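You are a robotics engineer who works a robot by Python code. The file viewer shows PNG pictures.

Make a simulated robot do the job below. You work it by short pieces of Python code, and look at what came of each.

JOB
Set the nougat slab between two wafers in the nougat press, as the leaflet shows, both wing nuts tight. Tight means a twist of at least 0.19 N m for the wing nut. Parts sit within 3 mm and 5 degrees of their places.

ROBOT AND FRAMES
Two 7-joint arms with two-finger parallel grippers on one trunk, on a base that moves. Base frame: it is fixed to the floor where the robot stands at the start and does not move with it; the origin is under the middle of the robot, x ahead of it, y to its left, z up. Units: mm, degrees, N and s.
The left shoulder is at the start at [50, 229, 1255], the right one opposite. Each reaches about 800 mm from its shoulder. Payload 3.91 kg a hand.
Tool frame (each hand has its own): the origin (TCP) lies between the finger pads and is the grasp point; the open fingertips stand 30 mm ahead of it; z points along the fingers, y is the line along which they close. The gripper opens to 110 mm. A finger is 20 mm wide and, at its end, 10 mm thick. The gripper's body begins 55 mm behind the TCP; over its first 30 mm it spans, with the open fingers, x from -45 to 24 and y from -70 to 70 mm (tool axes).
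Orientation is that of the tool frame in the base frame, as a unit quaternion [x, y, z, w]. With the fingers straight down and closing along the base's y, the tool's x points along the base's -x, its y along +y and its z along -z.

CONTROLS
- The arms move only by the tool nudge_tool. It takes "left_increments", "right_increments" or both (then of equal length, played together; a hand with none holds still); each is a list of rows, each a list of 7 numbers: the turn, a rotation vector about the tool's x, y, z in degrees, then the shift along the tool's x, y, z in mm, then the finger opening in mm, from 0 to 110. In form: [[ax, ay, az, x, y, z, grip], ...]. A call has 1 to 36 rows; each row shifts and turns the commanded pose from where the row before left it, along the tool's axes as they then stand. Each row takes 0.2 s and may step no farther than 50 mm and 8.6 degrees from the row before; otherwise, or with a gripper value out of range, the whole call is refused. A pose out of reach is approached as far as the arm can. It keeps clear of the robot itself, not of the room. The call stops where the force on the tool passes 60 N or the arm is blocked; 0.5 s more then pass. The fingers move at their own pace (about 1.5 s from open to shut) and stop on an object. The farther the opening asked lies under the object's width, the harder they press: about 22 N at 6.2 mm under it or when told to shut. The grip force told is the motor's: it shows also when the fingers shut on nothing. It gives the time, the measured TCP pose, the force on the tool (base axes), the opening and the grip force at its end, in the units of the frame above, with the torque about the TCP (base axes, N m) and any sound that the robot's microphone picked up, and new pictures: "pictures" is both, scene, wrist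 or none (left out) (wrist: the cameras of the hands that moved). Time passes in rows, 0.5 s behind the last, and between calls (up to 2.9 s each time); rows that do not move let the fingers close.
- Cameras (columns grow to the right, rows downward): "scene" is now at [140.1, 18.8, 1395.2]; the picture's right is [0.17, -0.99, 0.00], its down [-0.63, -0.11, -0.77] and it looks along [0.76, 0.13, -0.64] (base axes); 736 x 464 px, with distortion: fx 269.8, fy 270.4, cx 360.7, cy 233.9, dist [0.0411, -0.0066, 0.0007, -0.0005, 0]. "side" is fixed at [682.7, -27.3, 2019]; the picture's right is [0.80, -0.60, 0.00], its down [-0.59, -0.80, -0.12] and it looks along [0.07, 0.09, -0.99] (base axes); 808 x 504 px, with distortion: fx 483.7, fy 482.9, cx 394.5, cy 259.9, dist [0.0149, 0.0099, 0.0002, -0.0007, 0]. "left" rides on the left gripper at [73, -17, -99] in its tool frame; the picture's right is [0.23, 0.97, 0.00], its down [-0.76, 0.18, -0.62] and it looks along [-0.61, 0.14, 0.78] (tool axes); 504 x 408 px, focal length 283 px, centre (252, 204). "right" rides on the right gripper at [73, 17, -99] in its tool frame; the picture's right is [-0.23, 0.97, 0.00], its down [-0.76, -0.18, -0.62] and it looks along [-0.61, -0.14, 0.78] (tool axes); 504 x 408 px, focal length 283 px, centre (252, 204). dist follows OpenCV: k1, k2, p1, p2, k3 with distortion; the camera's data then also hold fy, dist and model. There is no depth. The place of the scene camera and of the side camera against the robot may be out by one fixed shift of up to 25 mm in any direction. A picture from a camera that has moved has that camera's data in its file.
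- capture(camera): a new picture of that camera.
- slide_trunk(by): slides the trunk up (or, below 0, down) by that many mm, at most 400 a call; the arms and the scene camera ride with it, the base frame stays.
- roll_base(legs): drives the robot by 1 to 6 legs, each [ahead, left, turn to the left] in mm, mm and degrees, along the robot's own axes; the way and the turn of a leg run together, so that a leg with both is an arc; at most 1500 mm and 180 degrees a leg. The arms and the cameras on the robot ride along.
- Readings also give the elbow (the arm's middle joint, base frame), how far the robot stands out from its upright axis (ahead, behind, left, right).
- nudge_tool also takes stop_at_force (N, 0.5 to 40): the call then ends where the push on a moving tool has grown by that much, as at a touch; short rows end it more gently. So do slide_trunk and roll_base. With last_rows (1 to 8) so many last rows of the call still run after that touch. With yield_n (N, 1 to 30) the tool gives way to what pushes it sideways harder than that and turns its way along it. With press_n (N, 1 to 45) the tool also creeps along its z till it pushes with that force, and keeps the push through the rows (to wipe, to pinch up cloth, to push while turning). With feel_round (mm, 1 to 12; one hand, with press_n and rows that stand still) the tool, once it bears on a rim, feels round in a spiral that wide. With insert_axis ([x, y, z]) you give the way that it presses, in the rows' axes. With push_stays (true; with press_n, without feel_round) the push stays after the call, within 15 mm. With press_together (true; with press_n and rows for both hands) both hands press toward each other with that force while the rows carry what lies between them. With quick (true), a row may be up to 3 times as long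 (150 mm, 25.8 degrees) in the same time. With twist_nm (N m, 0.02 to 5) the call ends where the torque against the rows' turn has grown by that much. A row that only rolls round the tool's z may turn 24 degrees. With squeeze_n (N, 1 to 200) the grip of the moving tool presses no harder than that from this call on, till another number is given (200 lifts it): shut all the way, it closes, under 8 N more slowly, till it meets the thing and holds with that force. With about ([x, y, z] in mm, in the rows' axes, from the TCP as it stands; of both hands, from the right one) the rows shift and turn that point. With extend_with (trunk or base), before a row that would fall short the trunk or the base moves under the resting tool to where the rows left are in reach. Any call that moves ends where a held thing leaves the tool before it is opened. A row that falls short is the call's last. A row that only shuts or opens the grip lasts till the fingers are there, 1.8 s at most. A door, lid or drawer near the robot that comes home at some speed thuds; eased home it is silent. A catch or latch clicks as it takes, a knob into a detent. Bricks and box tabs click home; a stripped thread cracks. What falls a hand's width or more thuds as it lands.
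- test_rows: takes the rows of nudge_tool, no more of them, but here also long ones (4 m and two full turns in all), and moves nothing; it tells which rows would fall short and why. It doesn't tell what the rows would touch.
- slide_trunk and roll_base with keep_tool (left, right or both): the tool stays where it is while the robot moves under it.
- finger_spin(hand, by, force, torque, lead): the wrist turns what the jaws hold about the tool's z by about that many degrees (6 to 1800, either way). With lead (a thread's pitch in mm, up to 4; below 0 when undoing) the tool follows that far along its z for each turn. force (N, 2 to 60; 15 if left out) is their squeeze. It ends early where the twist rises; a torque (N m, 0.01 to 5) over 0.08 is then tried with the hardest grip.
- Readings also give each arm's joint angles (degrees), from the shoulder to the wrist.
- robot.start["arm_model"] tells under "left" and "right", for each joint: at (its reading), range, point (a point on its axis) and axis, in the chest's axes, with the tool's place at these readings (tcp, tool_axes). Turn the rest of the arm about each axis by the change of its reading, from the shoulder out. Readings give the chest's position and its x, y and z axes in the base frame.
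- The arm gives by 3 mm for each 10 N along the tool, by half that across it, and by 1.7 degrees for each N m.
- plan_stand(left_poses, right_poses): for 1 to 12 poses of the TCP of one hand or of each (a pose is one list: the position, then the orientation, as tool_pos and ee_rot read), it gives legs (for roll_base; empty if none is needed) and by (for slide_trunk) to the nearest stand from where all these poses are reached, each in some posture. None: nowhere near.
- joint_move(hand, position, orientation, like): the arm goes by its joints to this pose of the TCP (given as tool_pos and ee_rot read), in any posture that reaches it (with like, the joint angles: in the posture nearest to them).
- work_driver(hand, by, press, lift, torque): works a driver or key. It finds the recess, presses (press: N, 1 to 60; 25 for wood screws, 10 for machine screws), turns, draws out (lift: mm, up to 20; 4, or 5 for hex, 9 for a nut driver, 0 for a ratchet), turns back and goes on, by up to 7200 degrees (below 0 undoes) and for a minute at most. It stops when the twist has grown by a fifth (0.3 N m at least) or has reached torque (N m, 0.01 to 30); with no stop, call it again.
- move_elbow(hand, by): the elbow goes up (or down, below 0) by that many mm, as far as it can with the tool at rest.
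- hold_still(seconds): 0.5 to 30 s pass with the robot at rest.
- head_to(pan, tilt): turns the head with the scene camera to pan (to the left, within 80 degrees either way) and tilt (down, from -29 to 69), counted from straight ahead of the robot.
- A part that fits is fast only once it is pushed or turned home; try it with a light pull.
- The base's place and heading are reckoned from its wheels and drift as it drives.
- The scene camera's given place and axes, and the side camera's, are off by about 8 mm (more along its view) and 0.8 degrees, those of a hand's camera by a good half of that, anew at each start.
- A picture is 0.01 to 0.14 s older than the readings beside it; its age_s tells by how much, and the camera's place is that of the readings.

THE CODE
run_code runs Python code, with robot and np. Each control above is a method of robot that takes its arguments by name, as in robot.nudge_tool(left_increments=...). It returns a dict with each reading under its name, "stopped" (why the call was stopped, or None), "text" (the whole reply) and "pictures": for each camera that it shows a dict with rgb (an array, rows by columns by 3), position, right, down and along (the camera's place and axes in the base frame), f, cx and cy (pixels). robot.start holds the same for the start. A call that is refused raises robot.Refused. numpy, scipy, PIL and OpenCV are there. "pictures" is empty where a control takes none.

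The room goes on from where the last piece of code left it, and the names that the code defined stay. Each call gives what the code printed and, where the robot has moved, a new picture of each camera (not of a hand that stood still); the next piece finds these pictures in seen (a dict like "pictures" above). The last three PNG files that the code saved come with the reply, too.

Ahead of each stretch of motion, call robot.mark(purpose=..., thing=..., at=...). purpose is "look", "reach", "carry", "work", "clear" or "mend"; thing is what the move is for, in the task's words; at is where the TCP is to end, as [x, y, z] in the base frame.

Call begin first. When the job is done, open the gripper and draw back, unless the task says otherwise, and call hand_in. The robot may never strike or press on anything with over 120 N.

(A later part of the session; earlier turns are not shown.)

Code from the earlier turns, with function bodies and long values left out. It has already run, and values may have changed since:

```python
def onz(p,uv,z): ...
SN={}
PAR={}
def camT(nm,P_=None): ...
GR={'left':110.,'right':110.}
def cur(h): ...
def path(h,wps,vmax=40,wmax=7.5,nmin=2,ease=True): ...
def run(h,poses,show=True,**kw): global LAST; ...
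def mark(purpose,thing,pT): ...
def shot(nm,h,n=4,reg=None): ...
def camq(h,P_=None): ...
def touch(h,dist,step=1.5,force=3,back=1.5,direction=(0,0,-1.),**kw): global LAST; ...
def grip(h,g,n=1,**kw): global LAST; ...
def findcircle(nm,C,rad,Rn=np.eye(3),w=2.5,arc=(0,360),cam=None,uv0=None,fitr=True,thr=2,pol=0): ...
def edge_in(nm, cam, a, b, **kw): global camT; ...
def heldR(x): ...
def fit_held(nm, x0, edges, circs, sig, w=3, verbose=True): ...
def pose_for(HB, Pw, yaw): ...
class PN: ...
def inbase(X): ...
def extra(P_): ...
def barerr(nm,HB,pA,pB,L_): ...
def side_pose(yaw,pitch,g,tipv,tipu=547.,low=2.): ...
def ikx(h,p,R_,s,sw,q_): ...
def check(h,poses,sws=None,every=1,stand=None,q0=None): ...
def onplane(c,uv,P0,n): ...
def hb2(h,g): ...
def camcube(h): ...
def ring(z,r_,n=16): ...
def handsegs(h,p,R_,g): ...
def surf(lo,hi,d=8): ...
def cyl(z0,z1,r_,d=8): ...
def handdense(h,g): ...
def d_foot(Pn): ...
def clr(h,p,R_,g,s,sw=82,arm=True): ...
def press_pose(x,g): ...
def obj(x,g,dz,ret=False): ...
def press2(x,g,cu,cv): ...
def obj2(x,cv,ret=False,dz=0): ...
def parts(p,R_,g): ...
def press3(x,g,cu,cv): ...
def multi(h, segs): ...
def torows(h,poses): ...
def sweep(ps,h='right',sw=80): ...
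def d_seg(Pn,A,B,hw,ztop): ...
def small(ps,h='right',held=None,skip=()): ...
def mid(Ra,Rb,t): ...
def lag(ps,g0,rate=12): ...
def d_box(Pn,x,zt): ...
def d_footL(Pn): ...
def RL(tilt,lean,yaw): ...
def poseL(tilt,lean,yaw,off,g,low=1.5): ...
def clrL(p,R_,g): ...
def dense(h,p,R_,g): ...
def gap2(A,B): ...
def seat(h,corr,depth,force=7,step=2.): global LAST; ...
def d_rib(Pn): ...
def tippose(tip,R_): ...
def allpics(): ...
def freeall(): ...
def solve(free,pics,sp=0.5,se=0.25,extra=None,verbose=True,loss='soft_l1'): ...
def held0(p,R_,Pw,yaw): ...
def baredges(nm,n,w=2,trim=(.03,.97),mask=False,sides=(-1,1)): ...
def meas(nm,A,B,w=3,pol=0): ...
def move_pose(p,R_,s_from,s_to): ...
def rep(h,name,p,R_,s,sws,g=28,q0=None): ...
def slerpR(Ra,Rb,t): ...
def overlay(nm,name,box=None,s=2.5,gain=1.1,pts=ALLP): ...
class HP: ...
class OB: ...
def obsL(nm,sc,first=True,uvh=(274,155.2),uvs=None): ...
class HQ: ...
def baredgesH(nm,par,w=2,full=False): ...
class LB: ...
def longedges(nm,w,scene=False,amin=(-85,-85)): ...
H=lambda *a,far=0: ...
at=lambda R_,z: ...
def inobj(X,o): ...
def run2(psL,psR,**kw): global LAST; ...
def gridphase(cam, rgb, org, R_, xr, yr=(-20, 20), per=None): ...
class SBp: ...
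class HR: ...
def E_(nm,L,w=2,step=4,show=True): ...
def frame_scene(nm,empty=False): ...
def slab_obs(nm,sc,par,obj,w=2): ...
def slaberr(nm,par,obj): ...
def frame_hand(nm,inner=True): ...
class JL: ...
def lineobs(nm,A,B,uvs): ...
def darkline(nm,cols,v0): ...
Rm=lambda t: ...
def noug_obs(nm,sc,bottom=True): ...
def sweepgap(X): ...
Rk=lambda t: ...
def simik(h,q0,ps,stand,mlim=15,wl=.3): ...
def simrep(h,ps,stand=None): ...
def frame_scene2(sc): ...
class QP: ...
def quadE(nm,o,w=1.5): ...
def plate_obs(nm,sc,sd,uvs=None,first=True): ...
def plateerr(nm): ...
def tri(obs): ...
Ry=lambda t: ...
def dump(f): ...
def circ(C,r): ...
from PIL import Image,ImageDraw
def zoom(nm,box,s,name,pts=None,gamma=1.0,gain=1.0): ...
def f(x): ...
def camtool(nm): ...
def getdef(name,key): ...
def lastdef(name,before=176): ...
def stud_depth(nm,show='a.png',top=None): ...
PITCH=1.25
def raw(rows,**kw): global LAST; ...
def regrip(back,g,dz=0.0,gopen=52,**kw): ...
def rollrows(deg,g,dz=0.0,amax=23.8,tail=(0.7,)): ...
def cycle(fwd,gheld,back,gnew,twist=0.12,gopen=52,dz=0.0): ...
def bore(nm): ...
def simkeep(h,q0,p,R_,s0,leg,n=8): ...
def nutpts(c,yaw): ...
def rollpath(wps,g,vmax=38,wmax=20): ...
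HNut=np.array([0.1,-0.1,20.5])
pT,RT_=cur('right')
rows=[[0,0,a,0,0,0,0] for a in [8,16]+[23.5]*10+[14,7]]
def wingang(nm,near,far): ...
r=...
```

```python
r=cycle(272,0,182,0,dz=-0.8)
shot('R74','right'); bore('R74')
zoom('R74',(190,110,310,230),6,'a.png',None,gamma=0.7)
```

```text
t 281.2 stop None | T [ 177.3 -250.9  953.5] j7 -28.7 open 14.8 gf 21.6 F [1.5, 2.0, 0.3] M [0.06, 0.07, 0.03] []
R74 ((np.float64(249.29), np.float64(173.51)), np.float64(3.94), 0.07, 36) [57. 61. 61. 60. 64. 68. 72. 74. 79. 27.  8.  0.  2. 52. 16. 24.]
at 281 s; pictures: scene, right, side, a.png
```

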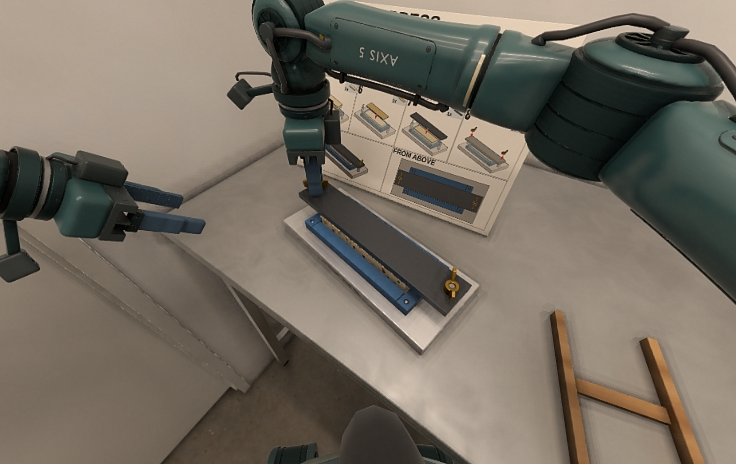

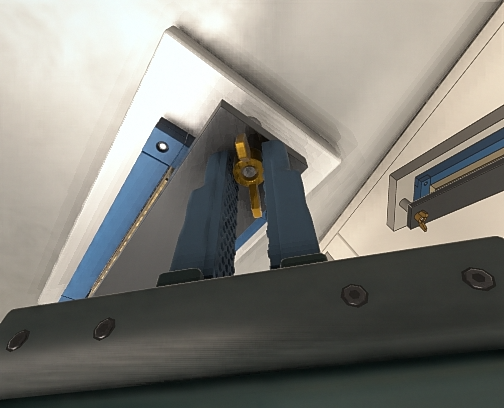

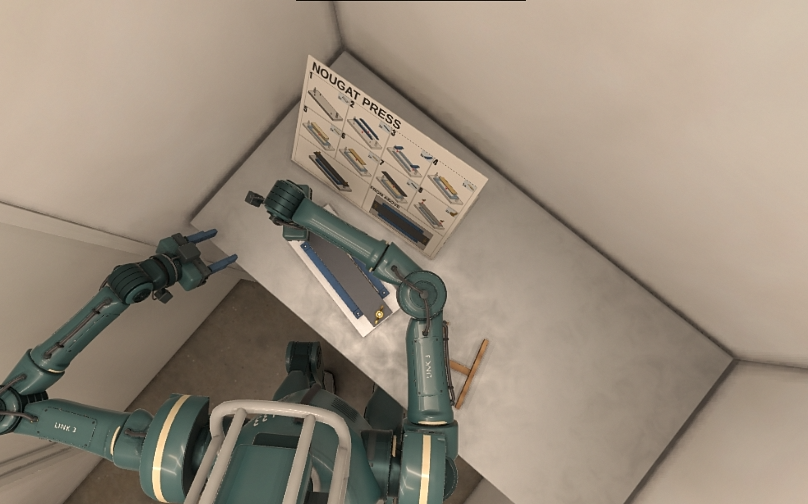

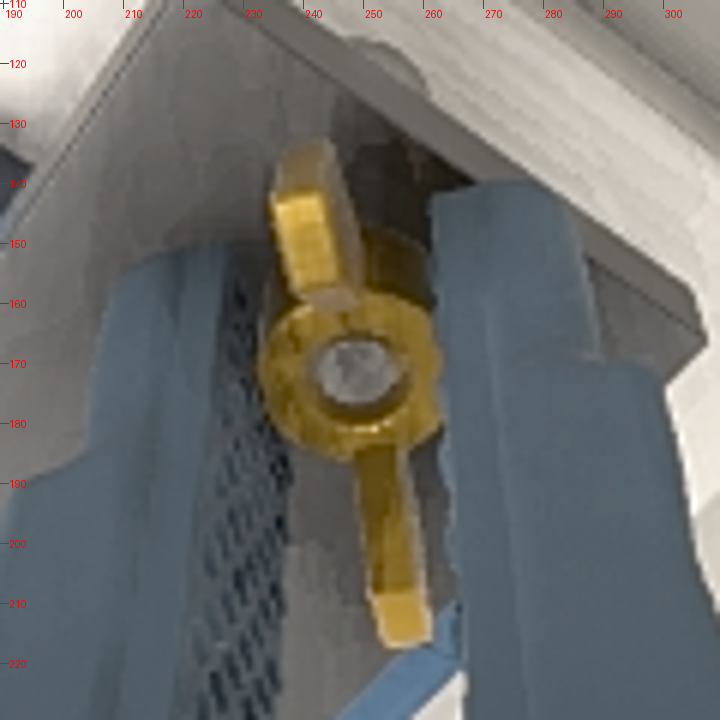

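```python
pT,RT_=cur('right')
mark('work','tighten the left wing nut',pT-[0,0,0.4])
r=raw([[0,0,a,0,0,a*PITCH/360*0.8,0] for a in [6,9,9,9,8,7,6]+[4.5]*29],twist_nm=0.31)
print([l for l in r['text'].split('\n') if not l.startswith('left')])
shot('R75','right'); bore('R75')
zoom('R75',(205,125,295,225),8,'a.png',None,gamma=0.7)
```

```text
t 288.9 stop stopped in row 29 (right hand): the torque grew by the amount asked; the commanded pose is now the measured one | T [ 177.1 -250.8  953.3] j7 114.2 open 14.4 gf 22.2 F [-0.7, 0.3, -0.6] M [-0.02, 0.0, -0.07] []
['time: 288.9', 'right_tool_pos: [620.8, 278.1, 953.3]', 'right_ee_rot: [1.0, 0.001, -0.001, -0.002]', 'right_wrist_force: [-0.7, 0.3, -0.6]', 'right_torque: [-0.02, 0.0, -0.07]', 'right_opening: 14.4', 'right_finger_force: 22.2', 'right_joint angles: [93.0, -4.2, -86.1, 60.0, -89.2, 94.3, 114.2]', 'right_elbow: [729.7, -2.0, 1119.4]', "right joints allow a turn about the tool's z of: [50.0, -280.0]", 'trunk travel left (down, up): [-321.0, 182.0]', 'robot x, y, heading: [352.5, -156.7, 50.0]', 'stands out: [563.0, 295.0, 601.0, 295.0]', 'chest position: [354.6, -156.8, 1101.4]', 'chest axes: [[0.6421, 0.7667, -0.0001], [-0.7667, 0.6421, -0.0001], [0.0, 0.0001, 1.0]]', 'head pan, tilt: [0.0, 48.1]', 'stops so far: 1', 'stopped in row 29 (right hand): the torque grew by the amount asked; the commanded pose is now the measured one']
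R75 ((np.float64(247.72), np.float64(173.37)), np.float64(3.81), 0.12, 39) [127. 122. 122. 122. 123. 130. 129. 130. 140. 113.  18.   0.   0.  86.  25.  35.]
at 289 s; pictures: scene, right, side, a.png
```

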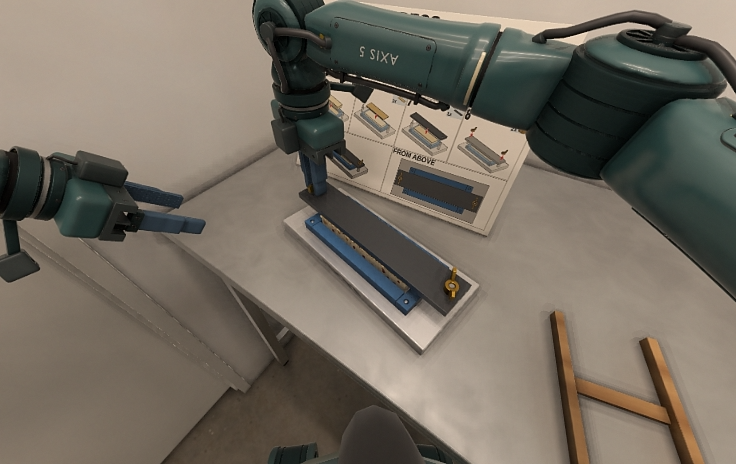

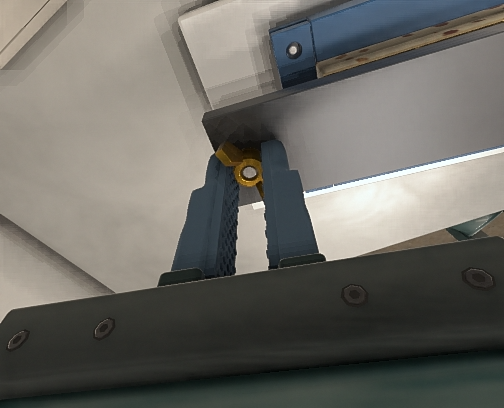

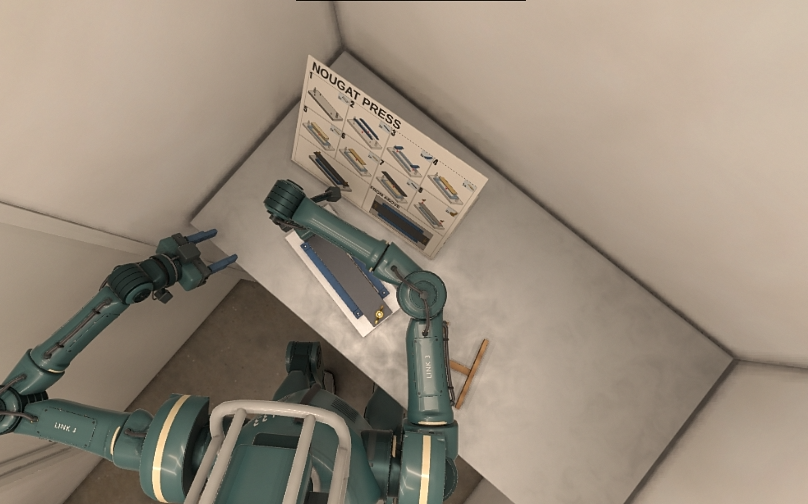

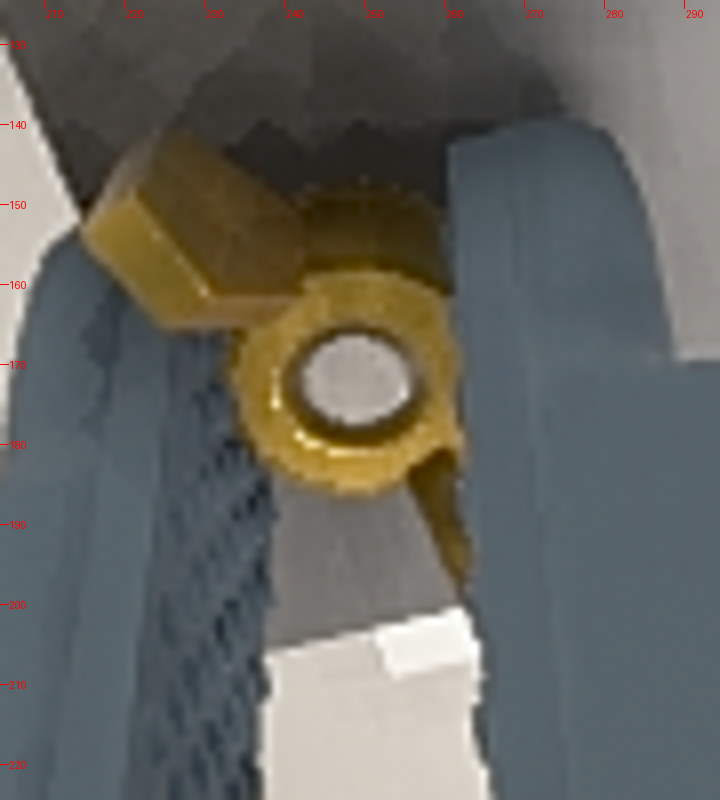

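```python
pT,RT_=cur('right')
pE=np.array([190.,-590,1030])
mark('clear','left wing nut',pE)
GR['right']=34
ps=[(pT,RT_,34)]+path('right',[(pT+[0,0,36],RT_,34),(np.array([180.,-330,1020]),RT_,50),(pE,RT_,70)],vmax=40,wmax=7.5)
print(len(ps),[np.round(p_[0]).tolist() for p_ in ps]); check('right',ps)
r=run('right',ps)
shot('R76','right'); shot('C33','scene',8); shot('S_ab','side',8,reg=0); shot('L23','left',8)
zoom('C33',(265,150,505,370),4,'a.png',None,gamma=0.85)
zoom('S_ab',(270,190,420,350),6,'b.png',None,gamma=0.9)
```

```text
13 [[177.0, -251.0, 953.0], [177.0, -251.0, 968.0], [177.0, -251.0, 991.0], [178.0, -279.0, 1009.0], [180.0, -324.0, 1019.0], [181.0, -361.0, 1022.0], [183.0, -397.0, 1025.0], [184.0, -434.0, 1027.0], [185.0, -472.0, 1028.0], [187.0, -510.0, 1029.0], [188.0, -549.0, 1030.0], [189.0, -577.0, 1030.0], [190.0, -590.0, 1030.0]]
 sw 88.0 rows 13 margin (13, 6) D 551 qend [106.  59. -82. 130. -69. 101. 123.] {}
t 292.2 stopped None stand [-194.3 -601.3   34.9 1103.1]
right tcpT [ 191.  -589.7 1029. ] q [99.9, 59.0, -74.9, 129.7, -70.8, 104.0, 123.8] elbowT [ 266. -871. 1141.] open 70.1 gf 0.0 F [-0.4, -0.3, 0.0] M [-0.01, 0.02, -0.01]
["right joints allow a turn about the tool's z of: [50.0, -300.0]", 'stops so far: 1']
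   err [ 1.   0.3 -1. ] [ 0.44 -0.12  0.11] swivel 84.0
at 292 s; pictures: scene, right, side, a.png, b.png
```

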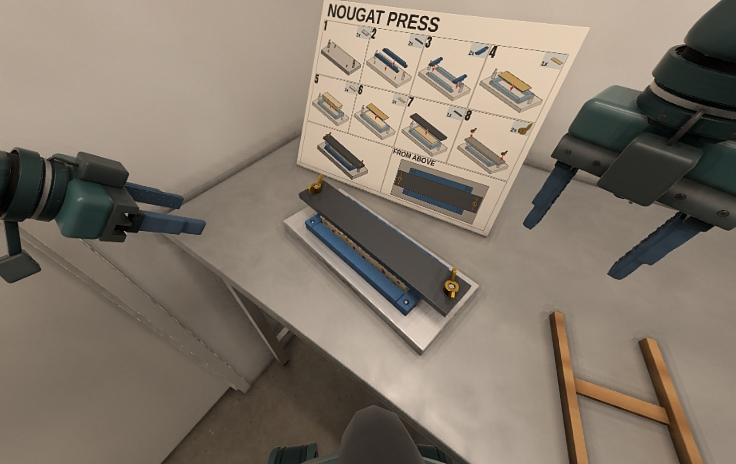

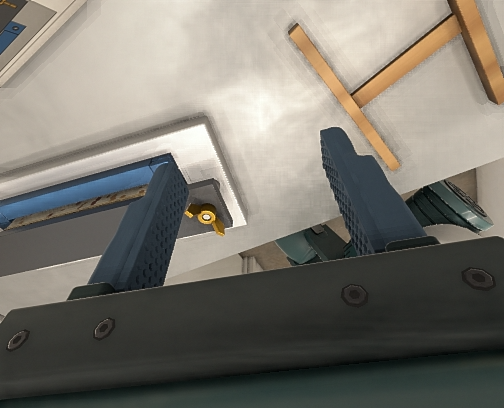

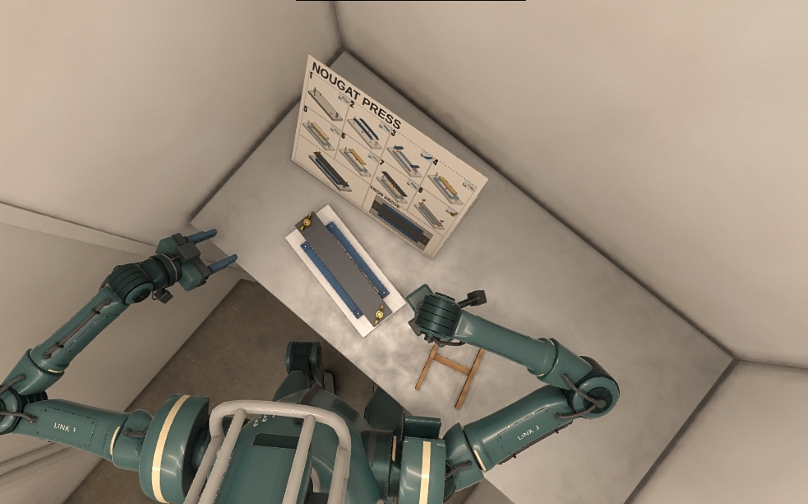

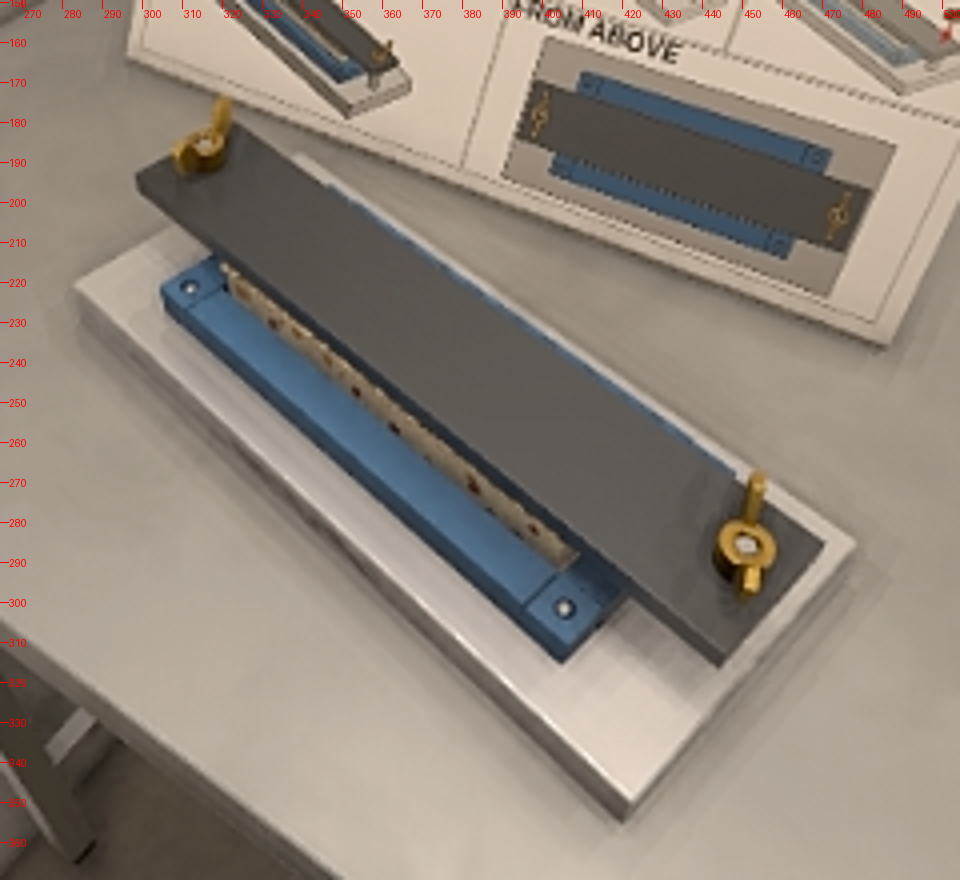

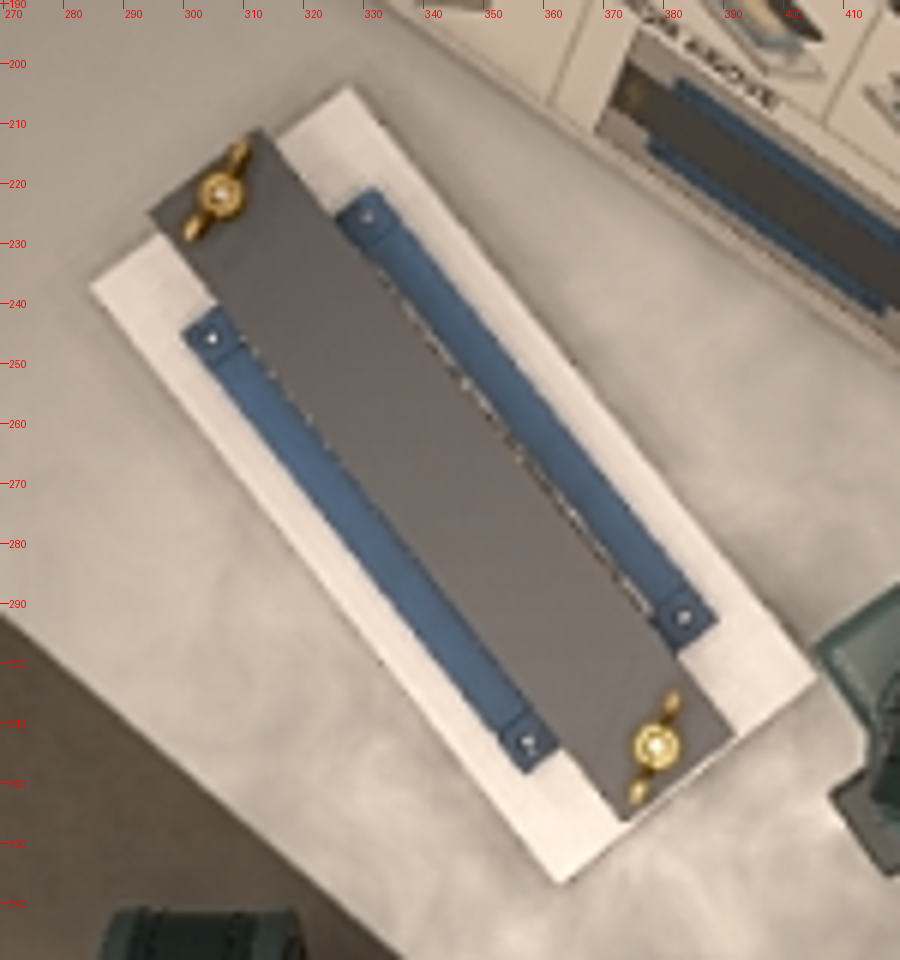

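```python
c=camT('S_ab'); zt_=PAR['base'][5]
def ib(uv,z): return np.array(inbase(onz(c,uv,zt_+z).ravel()))[:2]
pins=np.array([ib(u,15.1) for u in[(304.8,245.8),(330.7,225.7),(357.4,313.1),(383.5,292.3)]]); print('pins',pins.round(1)); off=pins.mean(0)
pl=np.array([ib(u,39.3) for u in[(294.2,224.8),(312.6,211.0),(373.6,326.4),(392.3,312.0)]])-off; print('plate',pl.round(1),pl.mean(0).round(1),'angle',np.degrees(np.arctan2(*((pl[2]+pl[3])-(pl[0]+pl[1]))[::-1])).round(2))
print('nuts',(np.array([ib(u,49.5) for u in[(306.3,221.8),(378.7,313.8)]])-off).round(1))
s0=robot.start['pictures']['side']['rgb']; s1=SN['S_ab']['rgb']
Image.fromarray(np.hstack([np.uint8(s0)[30:440,170:620],np.uint8(s1)[30:440,170:620]])).resize((1350,615),Image.BICUBIC).save('a.png')
zoom('L23',(0,70,260,230),4,'b.png',None,gamma=0.8)
zoom('R76',(0,110,260,280),4,'c.png',None,gamma=0.8)
```

```text
pins [[-99.  -38.2]
 [-99.   37.6]
 [ 99.1 -38.4]
 [ 99.   37.4]]
plate [[-146.9  -25.7]
 [-146.1   26.5]
 [ 146.   -26.3]
 [ 146.9   25.9]] [-0.   0.1] angle -0.11
nuts [[-132.4    0.4]
 [ 131.5    0.1]]
at 292 s; pictures: a.png, b.png, c.png
```

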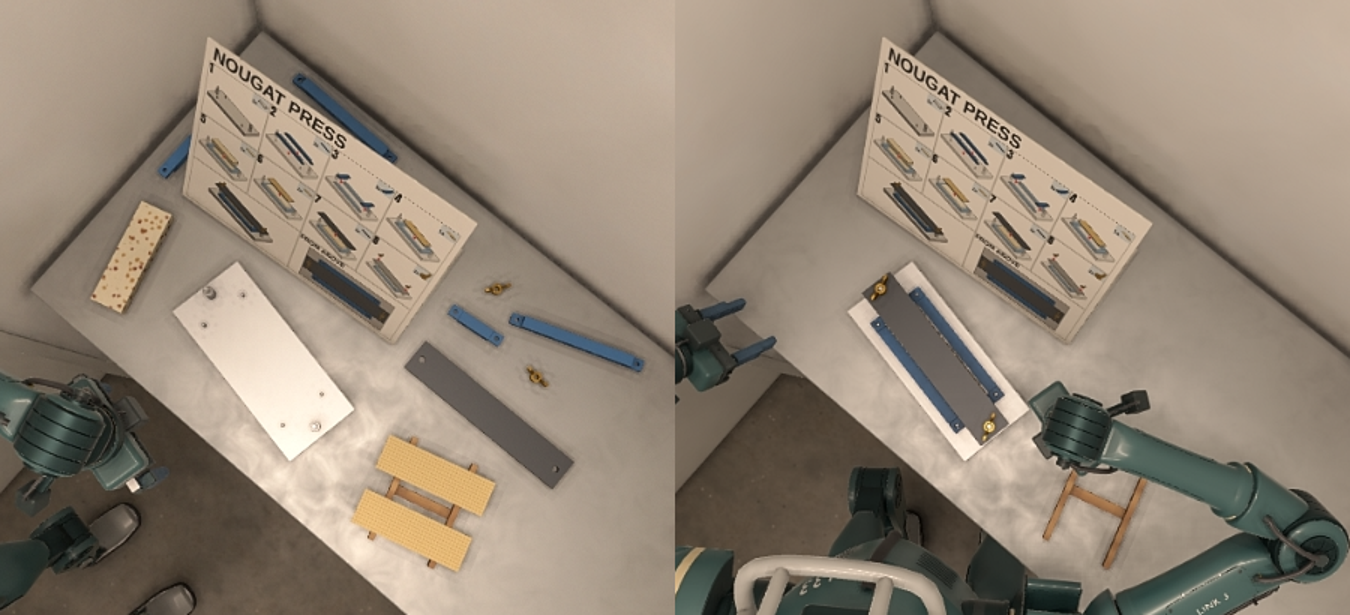

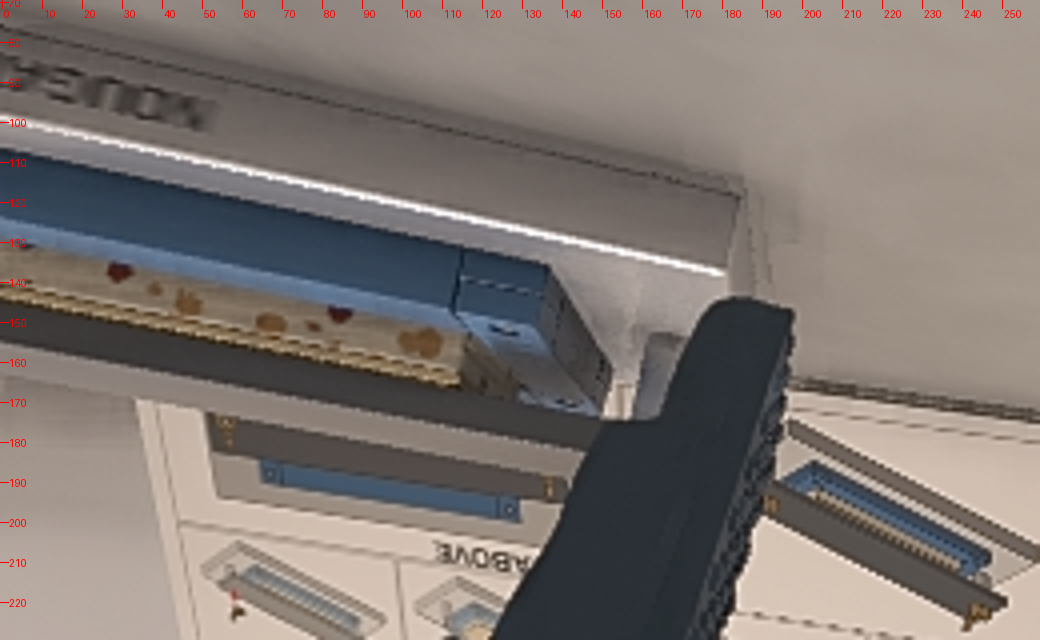

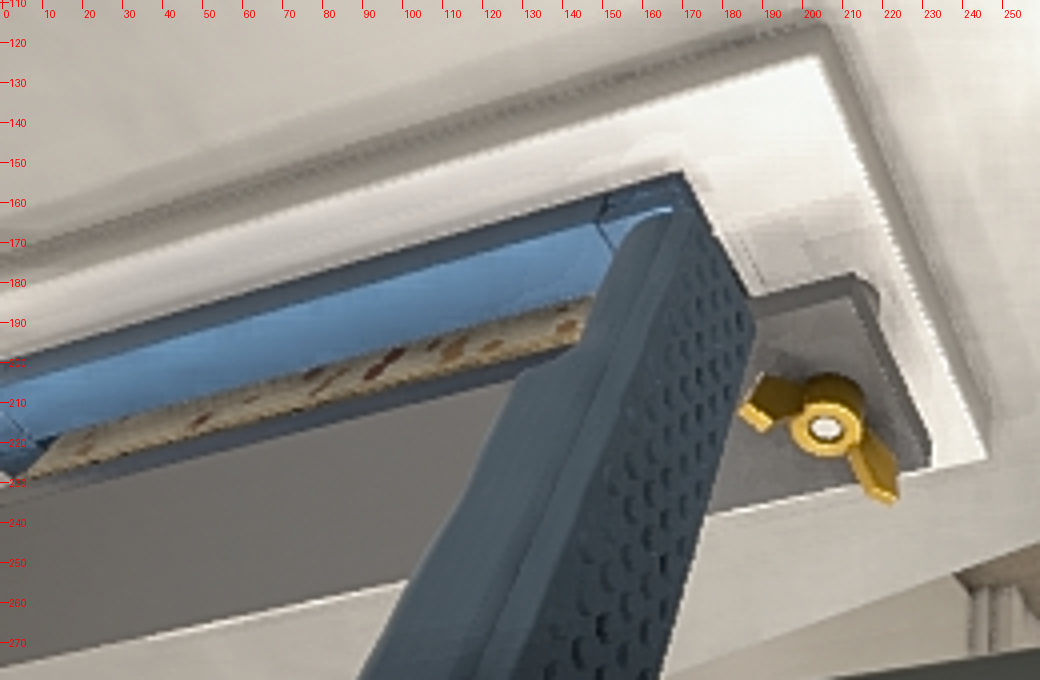

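Request:
hand_in()

```text
Handed in.
```

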